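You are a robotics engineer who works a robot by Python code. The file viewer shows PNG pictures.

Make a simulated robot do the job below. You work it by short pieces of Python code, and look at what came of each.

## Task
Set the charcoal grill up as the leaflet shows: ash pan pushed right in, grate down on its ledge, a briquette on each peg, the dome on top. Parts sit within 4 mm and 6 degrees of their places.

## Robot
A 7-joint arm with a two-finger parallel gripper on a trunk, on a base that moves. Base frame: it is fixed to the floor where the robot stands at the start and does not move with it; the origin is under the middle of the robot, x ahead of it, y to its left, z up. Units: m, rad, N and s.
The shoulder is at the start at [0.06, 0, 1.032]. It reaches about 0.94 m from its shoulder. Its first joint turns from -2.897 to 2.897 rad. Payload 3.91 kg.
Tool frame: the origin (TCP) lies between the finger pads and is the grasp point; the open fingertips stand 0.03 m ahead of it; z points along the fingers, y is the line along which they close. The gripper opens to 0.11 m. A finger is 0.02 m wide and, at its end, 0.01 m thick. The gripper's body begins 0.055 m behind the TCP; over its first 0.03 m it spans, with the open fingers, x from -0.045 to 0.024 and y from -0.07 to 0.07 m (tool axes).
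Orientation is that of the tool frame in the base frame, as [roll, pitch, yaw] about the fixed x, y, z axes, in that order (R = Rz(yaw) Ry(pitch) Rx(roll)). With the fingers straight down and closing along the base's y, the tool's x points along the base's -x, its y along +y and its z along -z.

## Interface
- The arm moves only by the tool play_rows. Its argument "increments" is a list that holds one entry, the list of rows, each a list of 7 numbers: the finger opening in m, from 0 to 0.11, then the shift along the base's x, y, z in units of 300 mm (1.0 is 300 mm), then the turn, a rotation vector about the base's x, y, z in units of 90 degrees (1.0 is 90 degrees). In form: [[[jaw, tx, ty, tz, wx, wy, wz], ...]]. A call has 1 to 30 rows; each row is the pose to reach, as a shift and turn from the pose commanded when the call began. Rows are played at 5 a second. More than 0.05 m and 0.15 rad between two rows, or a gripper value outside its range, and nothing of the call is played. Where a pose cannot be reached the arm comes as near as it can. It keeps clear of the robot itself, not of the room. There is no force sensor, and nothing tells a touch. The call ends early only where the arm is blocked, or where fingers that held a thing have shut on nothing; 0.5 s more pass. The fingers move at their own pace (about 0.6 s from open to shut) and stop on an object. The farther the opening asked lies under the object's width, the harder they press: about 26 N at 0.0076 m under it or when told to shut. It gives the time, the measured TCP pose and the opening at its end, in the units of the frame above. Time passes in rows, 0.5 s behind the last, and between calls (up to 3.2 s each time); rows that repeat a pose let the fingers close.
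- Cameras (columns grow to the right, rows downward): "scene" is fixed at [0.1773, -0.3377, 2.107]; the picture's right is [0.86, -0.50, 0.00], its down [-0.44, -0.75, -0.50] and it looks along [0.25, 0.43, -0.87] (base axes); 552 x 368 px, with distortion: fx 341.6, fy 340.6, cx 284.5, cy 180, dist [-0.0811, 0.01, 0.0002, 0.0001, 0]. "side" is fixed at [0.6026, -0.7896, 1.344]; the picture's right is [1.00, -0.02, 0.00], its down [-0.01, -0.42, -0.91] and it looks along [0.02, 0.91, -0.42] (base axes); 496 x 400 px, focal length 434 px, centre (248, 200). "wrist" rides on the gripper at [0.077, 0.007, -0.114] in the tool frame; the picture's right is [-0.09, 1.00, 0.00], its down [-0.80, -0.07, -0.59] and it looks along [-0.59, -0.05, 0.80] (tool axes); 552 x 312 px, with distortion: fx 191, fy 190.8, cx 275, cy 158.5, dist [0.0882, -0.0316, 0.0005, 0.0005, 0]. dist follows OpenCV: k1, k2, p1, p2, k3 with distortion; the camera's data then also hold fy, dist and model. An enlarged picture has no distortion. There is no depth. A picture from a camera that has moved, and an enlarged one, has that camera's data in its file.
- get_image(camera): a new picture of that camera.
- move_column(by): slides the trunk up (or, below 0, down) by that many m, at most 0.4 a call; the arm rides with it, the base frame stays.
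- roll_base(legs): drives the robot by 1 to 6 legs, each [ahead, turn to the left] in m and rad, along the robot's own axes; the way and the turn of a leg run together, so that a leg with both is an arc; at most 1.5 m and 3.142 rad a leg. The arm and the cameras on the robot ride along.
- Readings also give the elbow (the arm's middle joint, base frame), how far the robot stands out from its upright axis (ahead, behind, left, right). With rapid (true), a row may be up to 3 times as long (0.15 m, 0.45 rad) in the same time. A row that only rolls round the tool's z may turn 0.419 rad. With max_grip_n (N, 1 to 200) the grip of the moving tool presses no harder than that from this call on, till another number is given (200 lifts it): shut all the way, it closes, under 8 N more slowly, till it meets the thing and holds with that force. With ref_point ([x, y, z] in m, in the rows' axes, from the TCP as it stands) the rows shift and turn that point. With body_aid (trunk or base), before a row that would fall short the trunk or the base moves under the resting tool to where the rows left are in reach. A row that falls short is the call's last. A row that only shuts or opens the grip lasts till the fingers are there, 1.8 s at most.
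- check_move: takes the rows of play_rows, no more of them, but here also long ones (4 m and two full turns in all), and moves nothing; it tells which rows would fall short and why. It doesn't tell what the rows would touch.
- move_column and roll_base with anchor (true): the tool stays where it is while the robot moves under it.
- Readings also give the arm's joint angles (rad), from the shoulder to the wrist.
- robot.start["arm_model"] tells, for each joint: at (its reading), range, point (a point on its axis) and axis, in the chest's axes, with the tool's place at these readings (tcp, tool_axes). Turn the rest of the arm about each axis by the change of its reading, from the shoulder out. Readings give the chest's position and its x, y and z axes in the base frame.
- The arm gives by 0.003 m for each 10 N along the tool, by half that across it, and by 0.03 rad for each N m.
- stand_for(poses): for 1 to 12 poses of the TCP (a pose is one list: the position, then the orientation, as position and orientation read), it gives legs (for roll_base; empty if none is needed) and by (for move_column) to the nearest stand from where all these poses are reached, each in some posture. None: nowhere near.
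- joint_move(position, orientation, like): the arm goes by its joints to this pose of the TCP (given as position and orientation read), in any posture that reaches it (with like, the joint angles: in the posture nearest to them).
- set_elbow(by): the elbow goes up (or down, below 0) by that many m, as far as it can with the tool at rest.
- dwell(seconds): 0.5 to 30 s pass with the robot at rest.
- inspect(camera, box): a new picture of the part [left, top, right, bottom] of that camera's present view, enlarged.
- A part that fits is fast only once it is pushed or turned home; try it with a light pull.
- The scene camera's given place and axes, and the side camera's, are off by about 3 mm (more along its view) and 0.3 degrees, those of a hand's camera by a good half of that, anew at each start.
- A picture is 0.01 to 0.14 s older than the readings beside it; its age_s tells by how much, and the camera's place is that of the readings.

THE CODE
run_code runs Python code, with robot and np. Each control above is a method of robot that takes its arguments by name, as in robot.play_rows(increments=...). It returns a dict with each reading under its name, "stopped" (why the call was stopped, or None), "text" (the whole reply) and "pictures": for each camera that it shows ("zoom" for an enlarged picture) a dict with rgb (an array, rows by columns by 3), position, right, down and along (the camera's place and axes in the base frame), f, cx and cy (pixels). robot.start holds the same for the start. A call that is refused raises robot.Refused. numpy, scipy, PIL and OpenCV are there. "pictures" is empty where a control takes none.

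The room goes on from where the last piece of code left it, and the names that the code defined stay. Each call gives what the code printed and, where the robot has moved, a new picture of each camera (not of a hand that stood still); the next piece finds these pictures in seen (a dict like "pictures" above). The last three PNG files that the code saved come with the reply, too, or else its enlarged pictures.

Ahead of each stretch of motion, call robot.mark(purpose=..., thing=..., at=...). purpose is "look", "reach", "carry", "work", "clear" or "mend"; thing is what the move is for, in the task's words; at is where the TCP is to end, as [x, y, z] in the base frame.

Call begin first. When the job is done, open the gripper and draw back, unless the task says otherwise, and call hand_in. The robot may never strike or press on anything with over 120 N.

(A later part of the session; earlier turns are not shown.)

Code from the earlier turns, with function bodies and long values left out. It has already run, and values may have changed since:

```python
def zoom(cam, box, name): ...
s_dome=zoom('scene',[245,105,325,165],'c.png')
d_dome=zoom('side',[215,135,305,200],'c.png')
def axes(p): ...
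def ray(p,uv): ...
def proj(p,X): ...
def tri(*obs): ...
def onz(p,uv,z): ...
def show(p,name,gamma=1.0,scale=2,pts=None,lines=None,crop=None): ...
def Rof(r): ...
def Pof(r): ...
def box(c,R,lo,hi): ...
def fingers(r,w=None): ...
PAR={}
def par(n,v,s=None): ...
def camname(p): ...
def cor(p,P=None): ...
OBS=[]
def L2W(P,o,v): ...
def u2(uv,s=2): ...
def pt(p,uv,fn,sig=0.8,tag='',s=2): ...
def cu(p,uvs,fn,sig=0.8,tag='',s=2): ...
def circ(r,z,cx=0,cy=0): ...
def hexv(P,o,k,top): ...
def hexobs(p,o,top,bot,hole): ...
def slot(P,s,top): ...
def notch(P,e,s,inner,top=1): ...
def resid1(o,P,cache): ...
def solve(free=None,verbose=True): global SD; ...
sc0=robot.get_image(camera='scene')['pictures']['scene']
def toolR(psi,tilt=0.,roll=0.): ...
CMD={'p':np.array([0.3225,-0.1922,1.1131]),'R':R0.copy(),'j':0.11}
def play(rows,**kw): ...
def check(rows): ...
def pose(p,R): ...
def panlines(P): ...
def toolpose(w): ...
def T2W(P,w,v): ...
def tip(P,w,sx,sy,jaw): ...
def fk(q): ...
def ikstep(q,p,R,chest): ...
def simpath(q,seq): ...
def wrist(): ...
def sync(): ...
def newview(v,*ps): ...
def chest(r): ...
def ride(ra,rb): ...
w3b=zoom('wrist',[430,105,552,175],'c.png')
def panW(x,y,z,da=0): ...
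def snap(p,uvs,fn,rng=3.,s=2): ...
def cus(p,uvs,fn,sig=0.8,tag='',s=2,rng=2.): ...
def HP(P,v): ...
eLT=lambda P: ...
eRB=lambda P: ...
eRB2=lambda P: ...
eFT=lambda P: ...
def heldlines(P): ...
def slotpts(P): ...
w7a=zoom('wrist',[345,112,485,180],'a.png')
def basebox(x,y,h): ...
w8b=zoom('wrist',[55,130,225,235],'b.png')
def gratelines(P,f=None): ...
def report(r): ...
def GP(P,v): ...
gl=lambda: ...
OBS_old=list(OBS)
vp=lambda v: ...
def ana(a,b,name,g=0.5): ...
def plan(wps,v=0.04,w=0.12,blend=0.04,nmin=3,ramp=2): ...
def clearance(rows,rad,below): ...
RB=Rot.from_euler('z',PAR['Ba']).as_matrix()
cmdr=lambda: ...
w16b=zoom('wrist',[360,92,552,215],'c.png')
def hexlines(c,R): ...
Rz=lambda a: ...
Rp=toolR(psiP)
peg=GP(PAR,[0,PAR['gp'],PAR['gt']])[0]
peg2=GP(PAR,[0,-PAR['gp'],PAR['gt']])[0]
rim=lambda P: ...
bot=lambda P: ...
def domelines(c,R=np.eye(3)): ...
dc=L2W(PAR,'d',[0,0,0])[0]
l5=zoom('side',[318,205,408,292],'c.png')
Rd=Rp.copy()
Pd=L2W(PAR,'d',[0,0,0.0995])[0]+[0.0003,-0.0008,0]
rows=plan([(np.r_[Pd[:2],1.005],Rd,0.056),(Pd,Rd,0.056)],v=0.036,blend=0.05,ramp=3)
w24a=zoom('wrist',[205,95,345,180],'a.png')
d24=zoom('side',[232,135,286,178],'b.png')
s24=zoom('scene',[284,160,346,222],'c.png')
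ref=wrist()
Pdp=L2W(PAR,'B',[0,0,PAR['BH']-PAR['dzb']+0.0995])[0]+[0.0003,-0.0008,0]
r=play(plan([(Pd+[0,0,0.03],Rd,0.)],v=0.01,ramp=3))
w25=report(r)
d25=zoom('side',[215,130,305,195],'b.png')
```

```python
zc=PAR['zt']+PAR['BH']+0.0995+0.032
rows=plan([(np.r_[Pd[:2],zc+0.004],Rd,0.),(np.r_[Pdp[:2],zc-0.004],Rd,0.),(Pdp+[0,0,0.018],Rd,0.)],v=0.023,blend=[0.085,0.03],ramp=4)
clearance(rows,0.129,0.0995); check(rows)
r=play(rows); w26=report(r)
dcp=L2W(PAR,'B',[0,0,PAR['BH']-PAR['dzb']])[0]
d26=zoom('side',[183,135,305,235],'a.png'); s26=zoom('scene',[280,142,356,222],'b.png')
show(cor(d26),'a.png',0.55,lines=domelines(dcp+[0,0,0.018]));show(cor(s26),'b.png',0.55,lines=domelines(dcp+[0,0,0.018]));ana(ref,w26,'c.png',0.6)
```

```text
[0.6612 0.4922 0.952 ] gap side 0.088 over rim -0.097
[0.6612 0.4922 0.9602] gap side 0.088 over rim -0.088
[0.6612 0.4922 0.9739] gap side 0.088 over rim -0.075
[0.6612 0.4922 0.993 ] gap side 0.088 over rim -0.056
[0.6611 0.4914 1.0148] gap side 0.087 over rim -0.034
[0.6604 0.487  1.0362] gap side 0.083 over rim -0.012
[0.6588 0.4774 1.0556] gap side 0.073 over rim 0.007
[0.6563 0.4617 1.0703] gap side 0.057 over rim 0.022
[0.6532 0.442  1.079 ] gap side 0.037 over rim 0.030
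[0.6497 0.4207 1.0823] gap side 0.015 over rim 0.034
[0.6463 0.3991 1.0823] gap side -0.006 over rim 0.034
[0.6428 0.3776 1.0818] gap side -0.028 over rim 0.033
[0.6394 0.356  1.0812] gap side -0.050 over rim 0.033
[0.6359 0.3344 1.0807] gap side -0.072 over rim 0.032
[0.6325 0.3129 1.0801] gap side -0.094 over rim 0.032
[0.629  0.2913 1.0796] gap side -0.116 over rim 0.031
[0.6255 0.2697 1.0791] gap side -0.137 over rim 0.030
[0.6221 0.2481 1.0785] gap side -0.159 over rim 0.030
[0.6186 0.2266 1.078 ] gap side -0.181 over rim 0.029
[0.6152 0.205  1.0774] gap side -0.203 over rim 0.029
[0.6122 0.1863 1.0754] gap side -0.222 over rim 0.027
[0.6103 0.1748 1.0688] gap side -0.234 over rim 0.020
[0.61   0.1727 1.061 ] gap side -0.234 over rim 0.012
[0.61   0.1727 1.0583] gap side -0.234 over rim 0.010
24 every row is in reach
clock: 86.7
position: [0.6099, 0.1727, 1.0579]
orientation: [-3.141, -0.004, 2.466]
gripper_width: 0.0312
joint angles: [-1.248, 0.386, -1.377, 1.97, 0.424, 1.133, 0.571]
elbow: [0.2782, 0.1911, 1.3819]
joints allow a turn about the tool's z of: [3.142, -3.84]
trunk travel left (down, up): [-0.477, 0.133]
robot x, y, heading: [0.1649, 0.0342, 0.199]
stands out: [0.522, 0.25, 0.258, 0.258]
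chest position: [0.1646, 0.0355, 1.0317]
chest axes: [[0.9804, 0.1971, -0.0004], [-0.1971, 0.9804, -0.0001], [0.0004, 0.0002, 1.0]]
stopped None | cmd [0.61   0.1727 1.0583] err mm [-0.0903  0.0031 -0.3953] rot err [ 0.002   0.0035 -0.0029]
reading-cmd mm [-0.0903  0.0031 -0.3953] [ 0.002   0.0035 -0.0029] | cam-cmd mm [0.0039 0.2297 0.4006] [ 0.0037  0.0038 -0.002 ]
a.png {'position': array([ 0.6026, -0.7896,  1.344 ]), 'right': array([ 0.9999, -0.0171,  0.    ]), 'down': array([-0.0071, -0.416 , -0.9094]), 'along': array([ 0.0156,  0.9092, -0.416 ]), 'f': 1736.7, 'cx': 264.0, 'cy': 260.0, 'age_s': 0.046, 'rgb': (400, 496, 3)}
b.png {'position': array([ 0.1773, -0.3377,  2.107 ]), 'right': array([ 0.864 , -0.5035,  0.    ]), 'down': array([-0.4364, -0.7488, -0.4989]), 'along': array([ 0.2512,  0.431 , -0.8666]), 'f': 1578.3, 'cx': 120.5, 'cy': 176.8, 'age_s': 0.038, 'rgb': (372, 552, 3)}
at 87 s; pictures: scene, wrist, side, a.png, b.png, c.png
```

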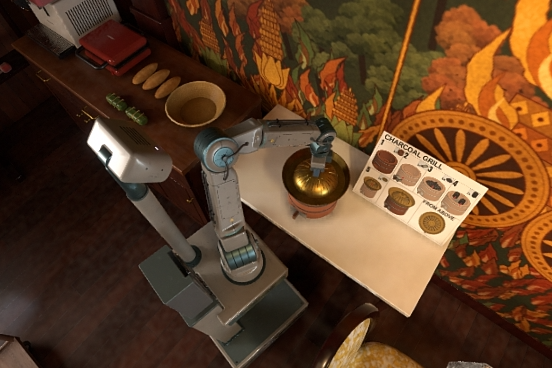

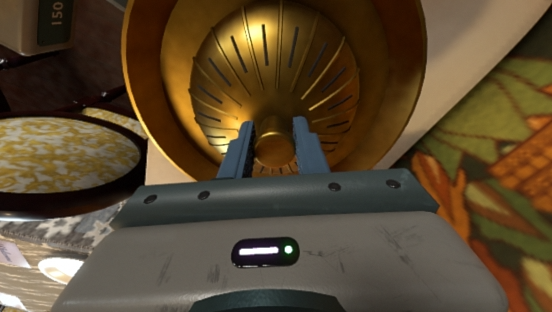

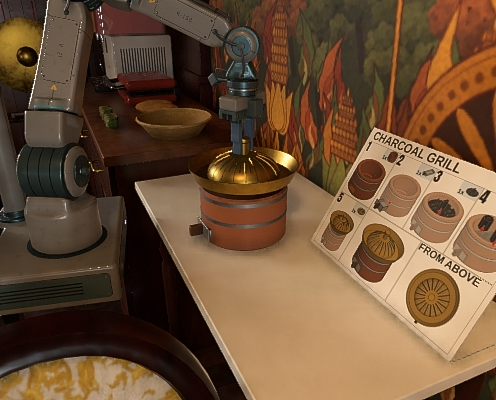

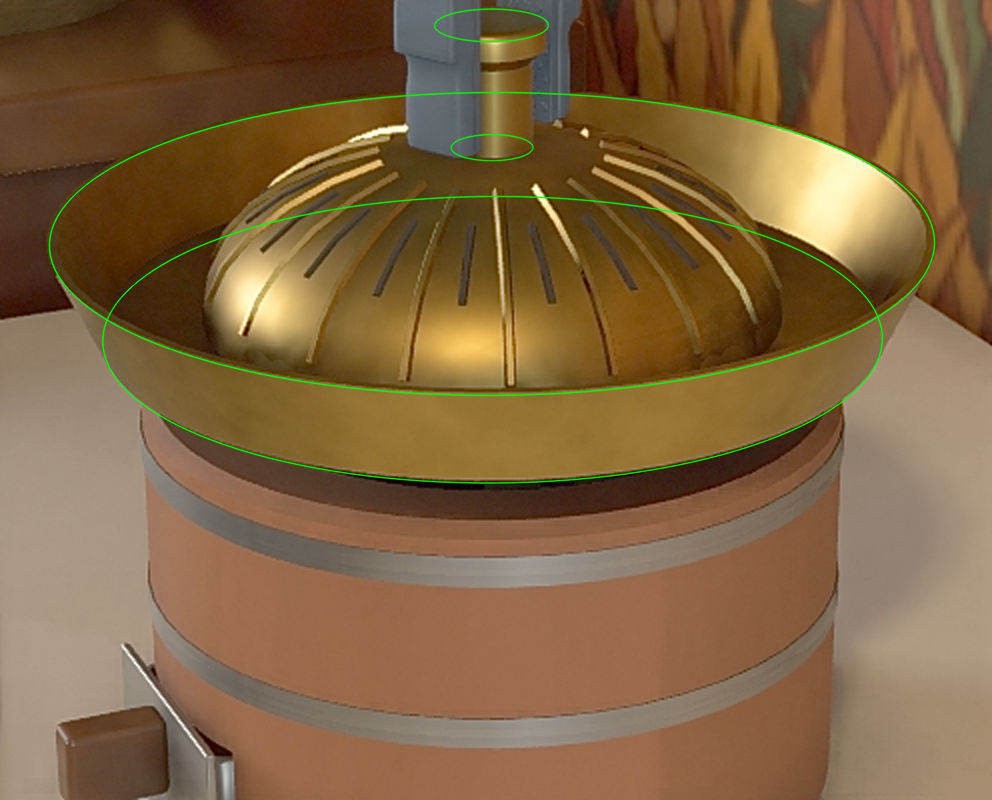

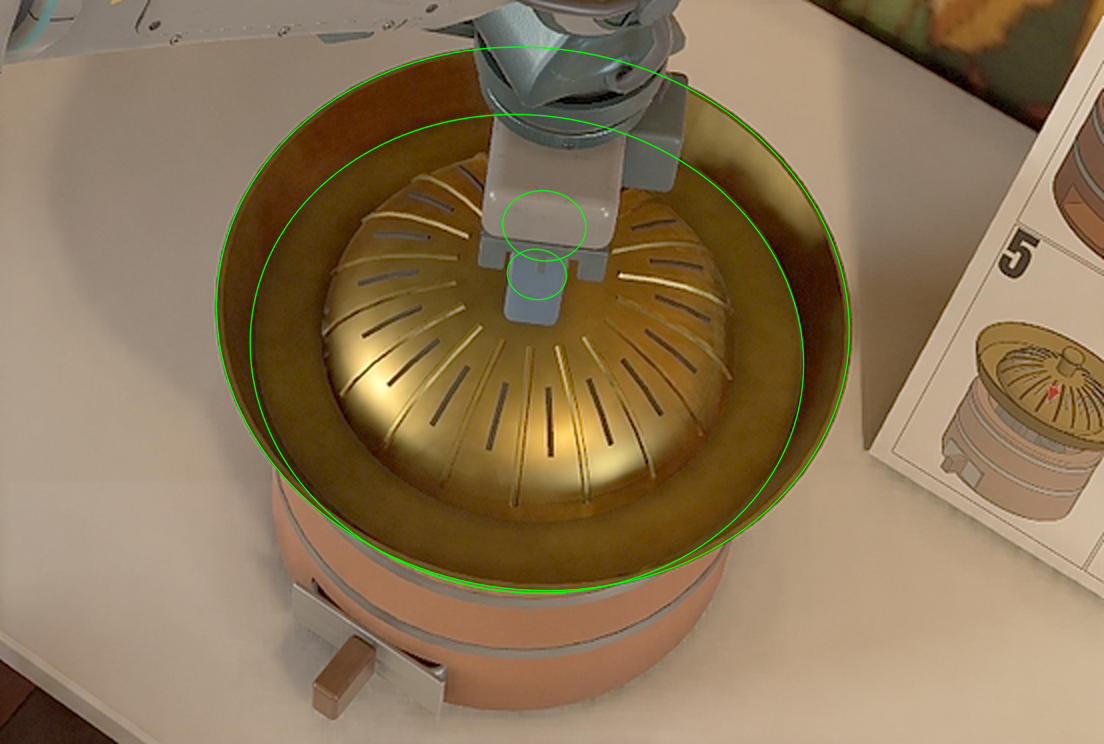

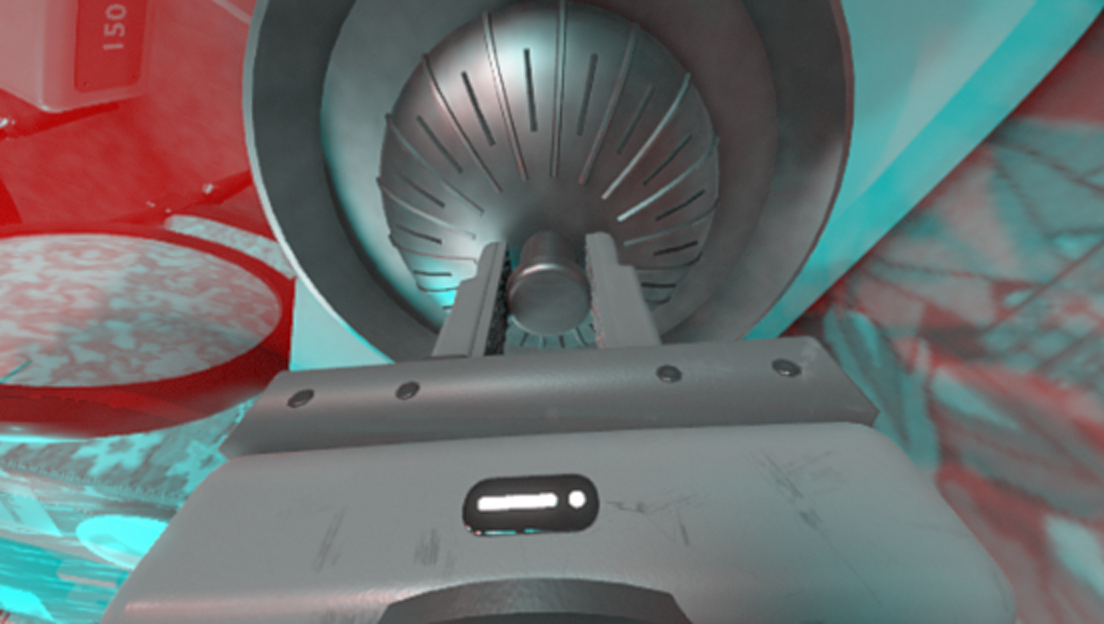

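```python
r=play(plan([(Pdp+[0,0,-0.002],Rd,0.)],v=0.006)); w27=report(r)
d27=zoom('side',[183,135,305,235],'a.png'); s27=zoom('scene',[280,142,356,222],'b.png')
show(cor(d27),'a.png',0.55,lines=domelines(dcp));show(cor(s27),'b.png',0.55,lines=domelines(dcp));ana(ref,w27,'c.png',0.6)
```

```text
clock: 88.0
position: [0.6097, 0.1738, 1.0392]
orientation: [-3.141, -0.004, 2.466]
gripper_width: 0.0312
joint angles: [-1.211, 0.407, -1.335, 2.002, 0.454, 1.087, 0.546]
elbow: [0.2854, 0.1989, 1.3774]
joints allow a turn about the tool's z of: [3.142, -3.84]
trunk travel left (down, up): [-0.477, 0.133]
robot x, y, heading: [0.1649, 0.0342, 0.199]
stands out: [0.522, 0.25, 0.258, 0.258]
chest position: [0.1644, 0.0354, 1.0317]
chest axes: [[0.9804, 0.197, -0.0001], [-0.197, 0.9804, -0.0001], [0.0001, 0.0001, 1.0]]
stopped None | cmd [0.61   0.1727 1.0383] err mm [-0.2903  1.1031  0.9047] rot err [ 0.002   0.0035 -0.0029]
reading-cmd mm [-0.2903  1.1031  0.9047] [ 0.002   0.0035 -0.0029] | cam-cmd mm [0.5617 0.7419 0.223 ] [ 0.0035  0.0035 -0.0016]
a.png {'position': array([ 0.6026, -0.7896,  1.344 ]), 'right': array([ 0.9999, -0.0171,  0.    ]), 'down': array([-0.0071, -0.416 , -0.9094]), 'along': array([ 0.0156,  0.9092, -0.416 ]), 'f': 1736.7, 'cx': 264.0, 'cy': 260.0, 'age_s': 0.026, 'rgb': (400, 496, 3)}
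b.png {'position': array([ 0.1773, -0.3377,  2.107 ]), 'right': array([ 0.864 , -0.5035,  0.    ]), 'down': array([-0.4364, -0.7488, -0.4989]), 'along': array([ 0.2512,  0.431 , -0.8666]), 'f': 1578.3, 'cx': 120.5, 'cy': 176.8, 'age_s': 0.018, 'rgb': (372, 552, 3)}
at 88 s; pictures: scene, wrist, side, a.png, b.png, c.png
```

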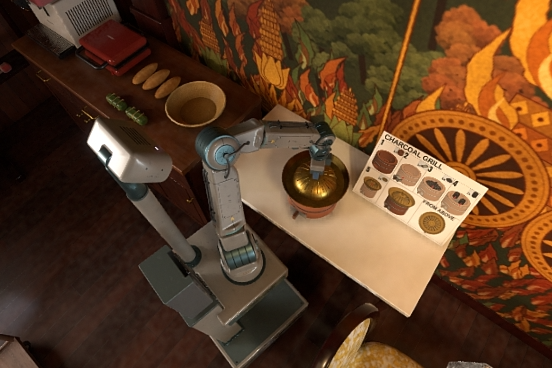

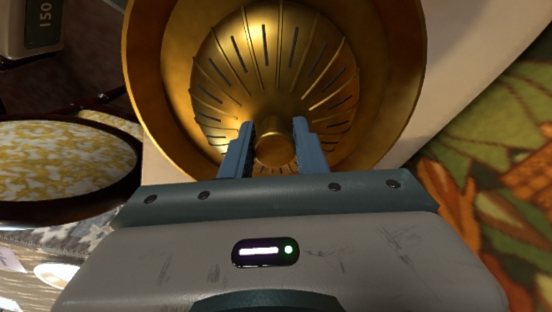

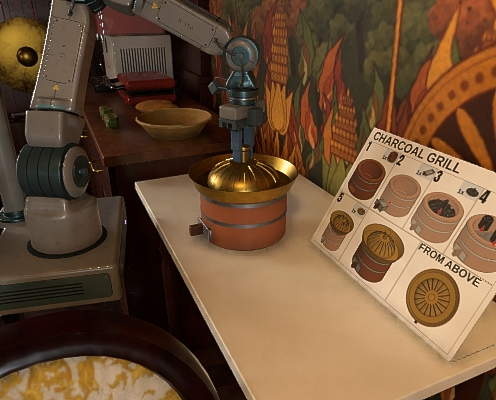

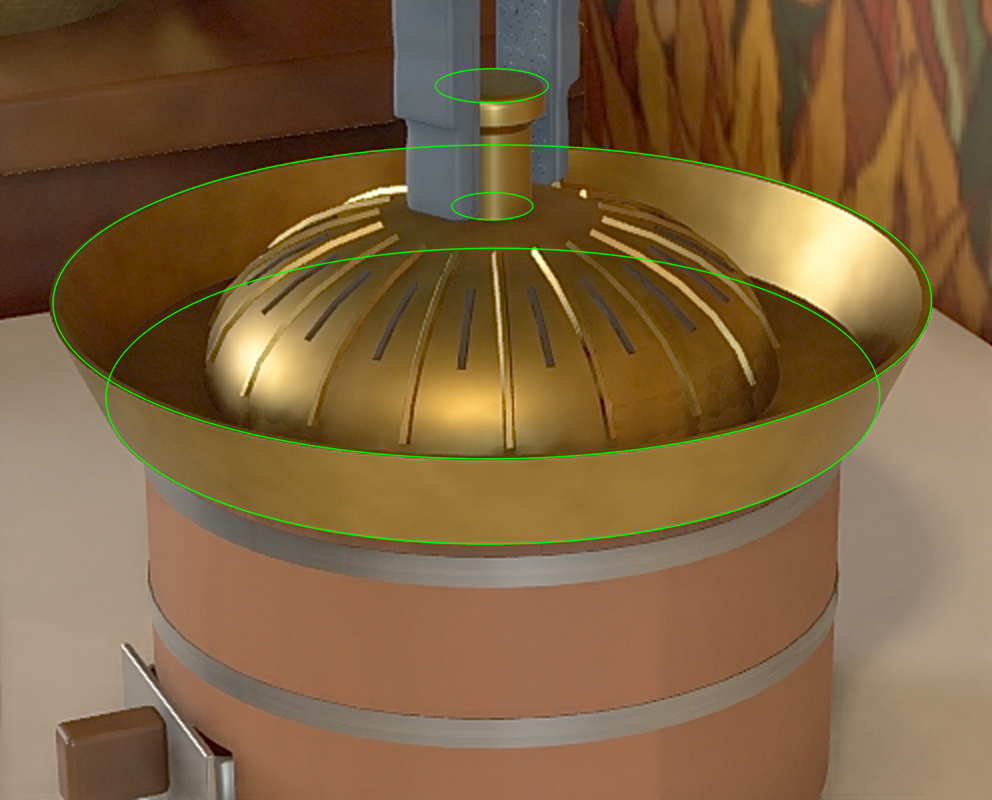

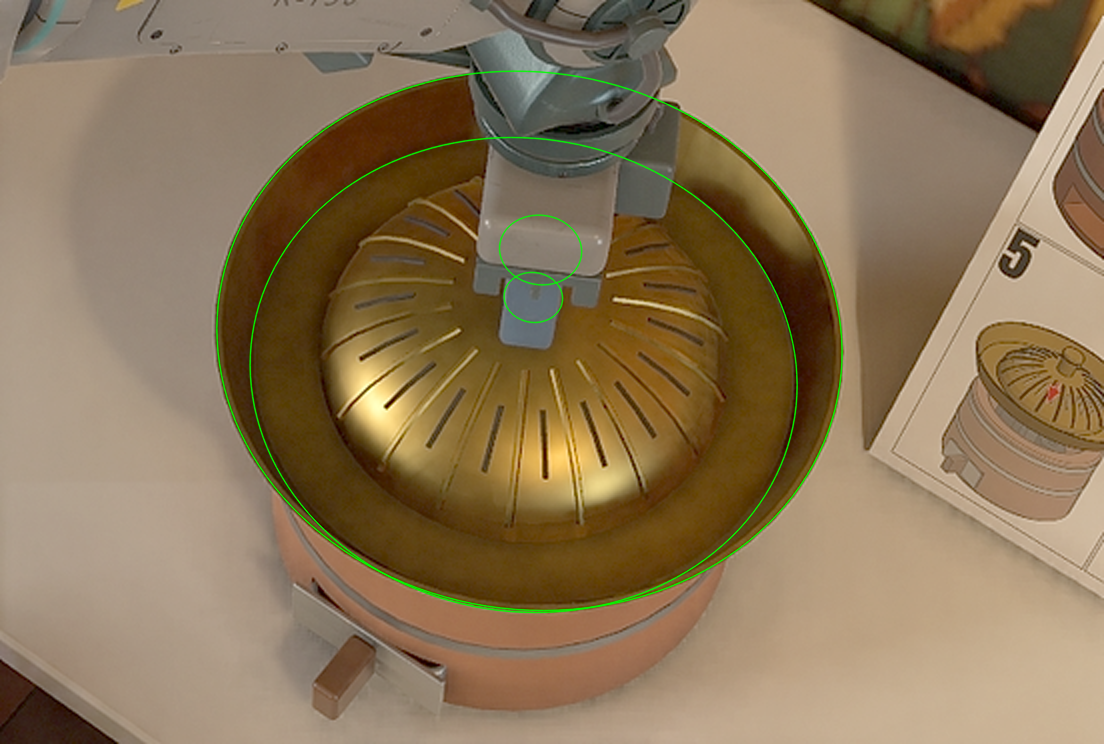

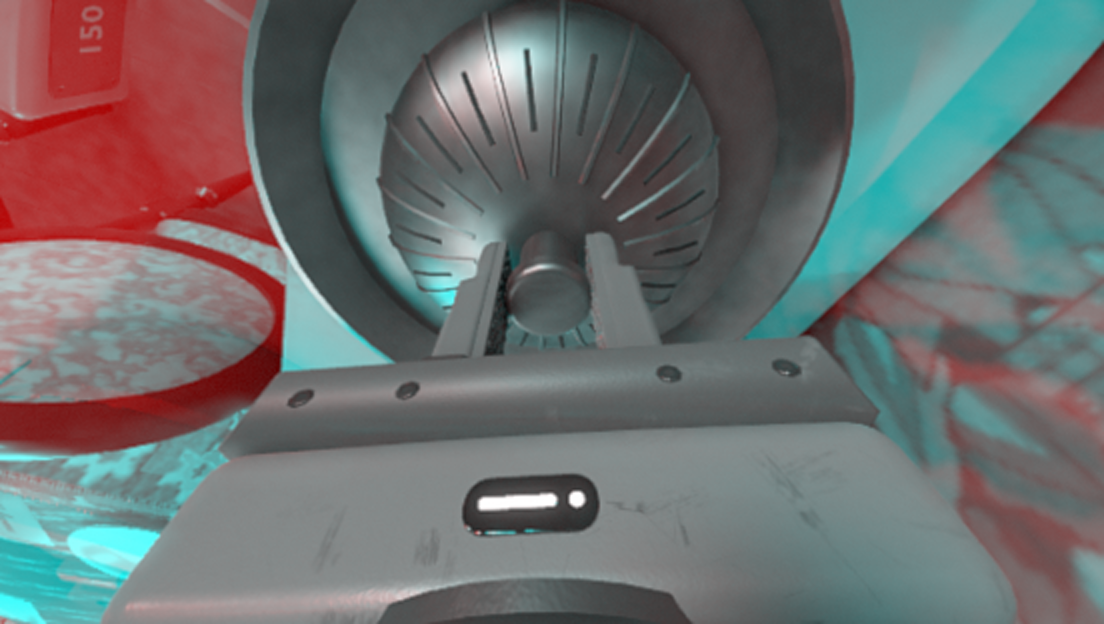

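```python
end=CMD['p']+[-0.03,-0.08,0.14]
robot.mark(purpose='clear',thing='dome',at=[float(x) for x in end])
CMD['j']=0.06
r=play([[0.06,0,0,0,0,0,0]]+plan([(CMD['p']+[0,0,0.09],Rd,0.09),(end,Rd,0.11)],v=0.03,blend=0.04))
d28=zoom('side',[180,135,310,258],'a.png'); s28=zoom('scene',[280,142,356,222],'b.png')
show(cor(d28),'a.png',0.55,lines=domelines(dcp)[:1]+domelines(dcp)[2:3]+heldlines(PAR)[6:]);show(cor(s28),'b.png',0.55,lines=domelines(dcp)[:1])
sc2=robot.get_image(camera='scene')['pictures']['scene']; ana(sc0,sc2,'c.png',0.6)
```

```text
clock: 90.8
position: [0.5786, 0.0935, 1.176]
orientation: [3.139, 0.001, 2.464]
gripper_width: 0.1095
joint angles: [-1.669, 0.276, -1.979, 1.848, 0.258, 1.408, 0.51]
elbow: [0.2311, 0.1408, 1.4002]
joints allow a turn about the tool's z of: [3.316, -3.665]
trunk travel left (down, up): [-0.477, 0.133]
robot x, y, heading: [0.165, 0.0342, 0.199]
stands out: [0.479, 0.25, 0.258, 0.258]
chest position: [0.1643, 0.0355, 1.0312]
chest axes: [[0.9804, 0.197, -0.0001], [-0.197, 0.9804, -0.0002], [0.0, 0.0003, 1.0]]
stopped None | cmd [0.58   0.0927 1.1783] err mm [-1.3903  0.8031 -2.2953] rot err [ 0.0014 -0.0024 -0.0049]
a.png {'position': array([ 0.6026, -0.7896,  1.344 ]), 'right': array([ 0.9999, -0.0171,  0.    ]), 'down': array([-0.0071, -0.416 , -0.9094]), 'along': array([ 0.0156,  0.9092, -0.416 ]), 'f': 1411.9, 'cx': 257.8, 'cy': 211.4, 'age_s': 0.035, 'rgb': (400, 496, 3)}
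b.png {'position': array([ 0.1773, -0.3377,  2.107 ]), 'right': array([ 0.864 , -0.5035,  0.    ]), 'down': array([-0.4364, -0.7488, -0.4989]), 'along': array([ 0.2512,  0.431 , -0.8666]), 'f': 1578.3, 'cx': 120.5, 'cy': 176.8, 'age_s': 0.028, 'rgb': (372, 552, 3)}
at 91 s; pictures: scene, wrist, side, a.png, b.png, c.png
```

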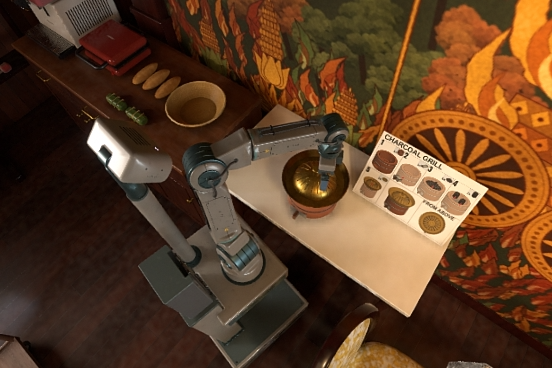

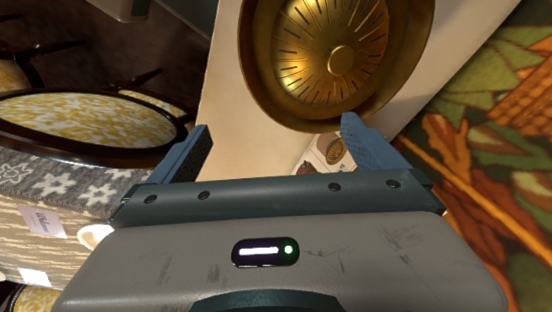

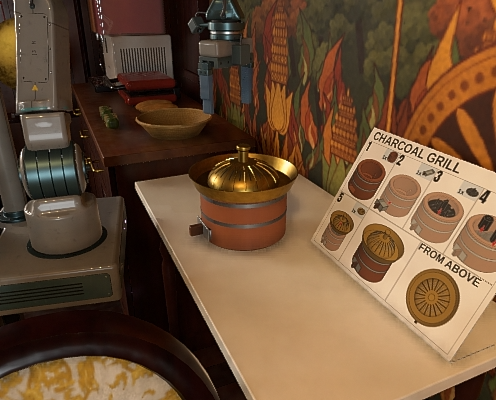

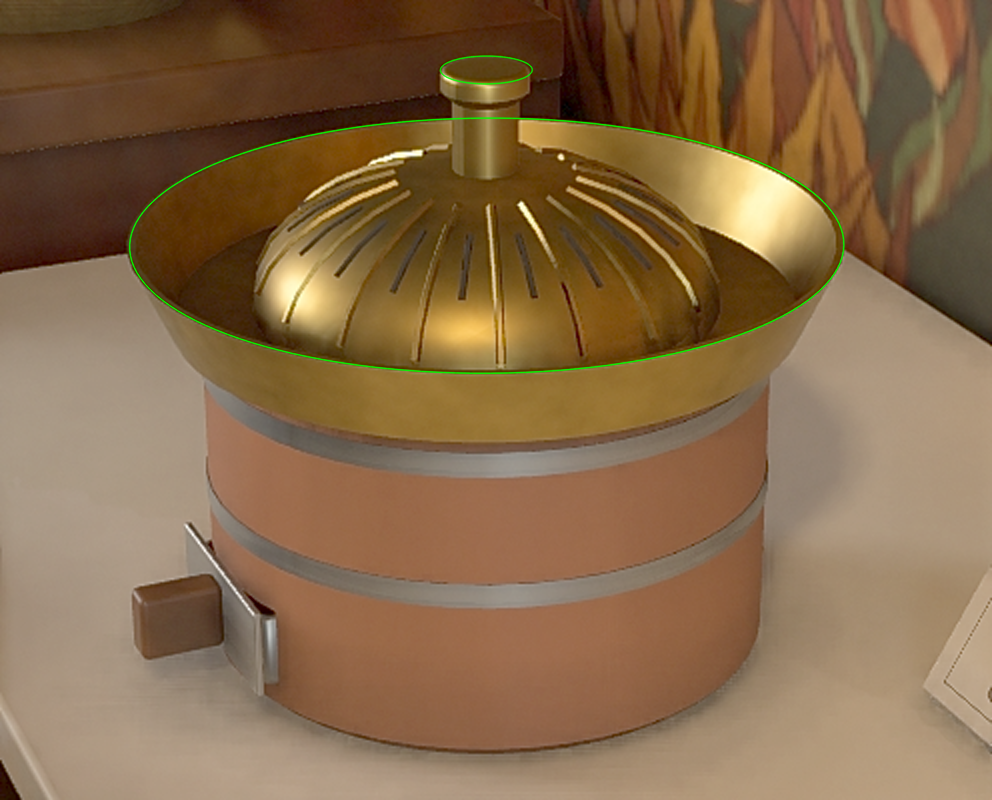

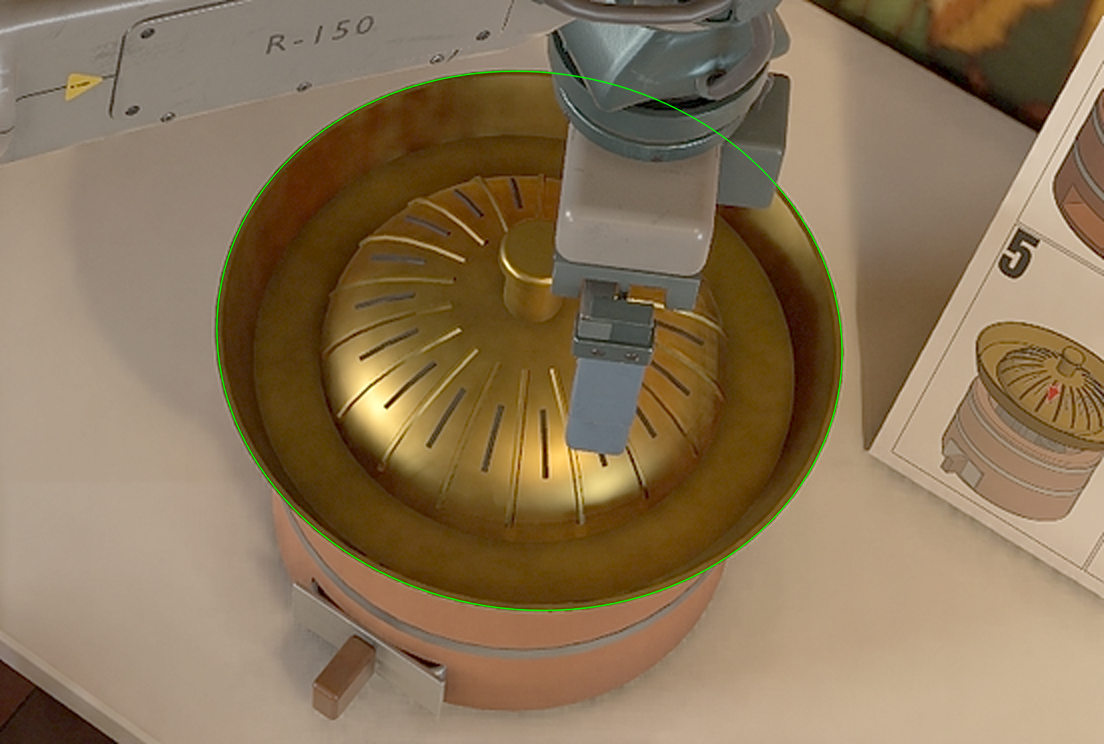

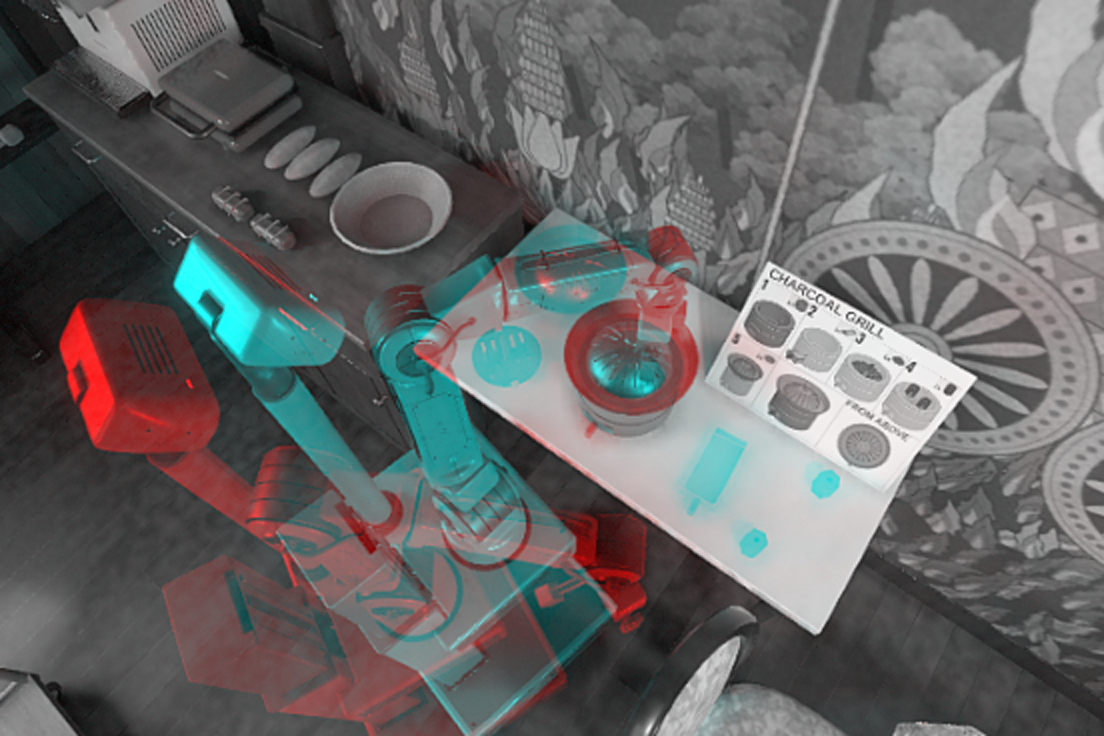

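```python
PAR.update(Hx=-PAR['BR']+PAR['pL'],Hy=0.,Hz=PAR['sz0'],Hr0=0.,Hr1=0.,Hr2=0.)
d29=zoom('side',[180,205,235,250],'a.png'); show(cor(d29),'a.png',0.6,lines=heldlines(PAR)[6:],pts=slotpts(PAR))
```

```text
a.png {'position': array([ 0.6026, -0.7896,  1.344 ]), 'right': array([ 0.9999, -0.0171,  0.    ]), 'down': array([-0.0071, -0.416 , -0.9094]), 'along': array([ 0.0156,  0.9092, -0.416 ]), 'f': 3859.3, 'cx': 608.0, 'cy': -44.4, 'age_s': 0.035, 'rgb': (400, 496, 3)}
at 91 s; pictures: a.png
```

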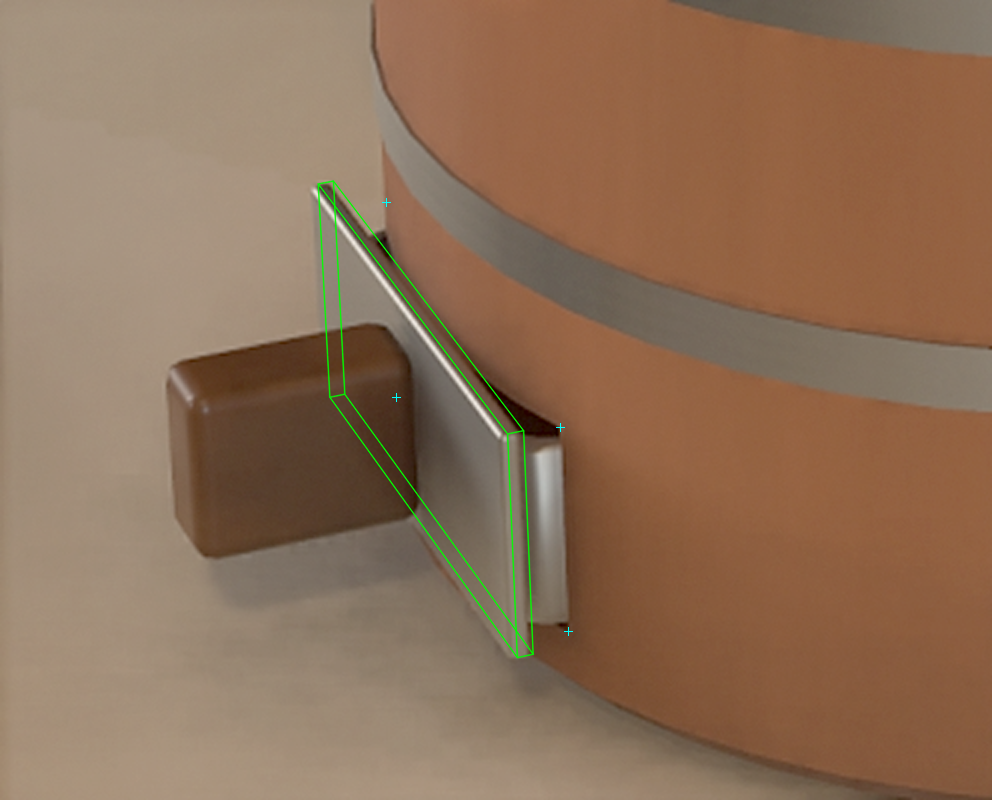

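Request:
hand_in()

```text
Handed in.
```

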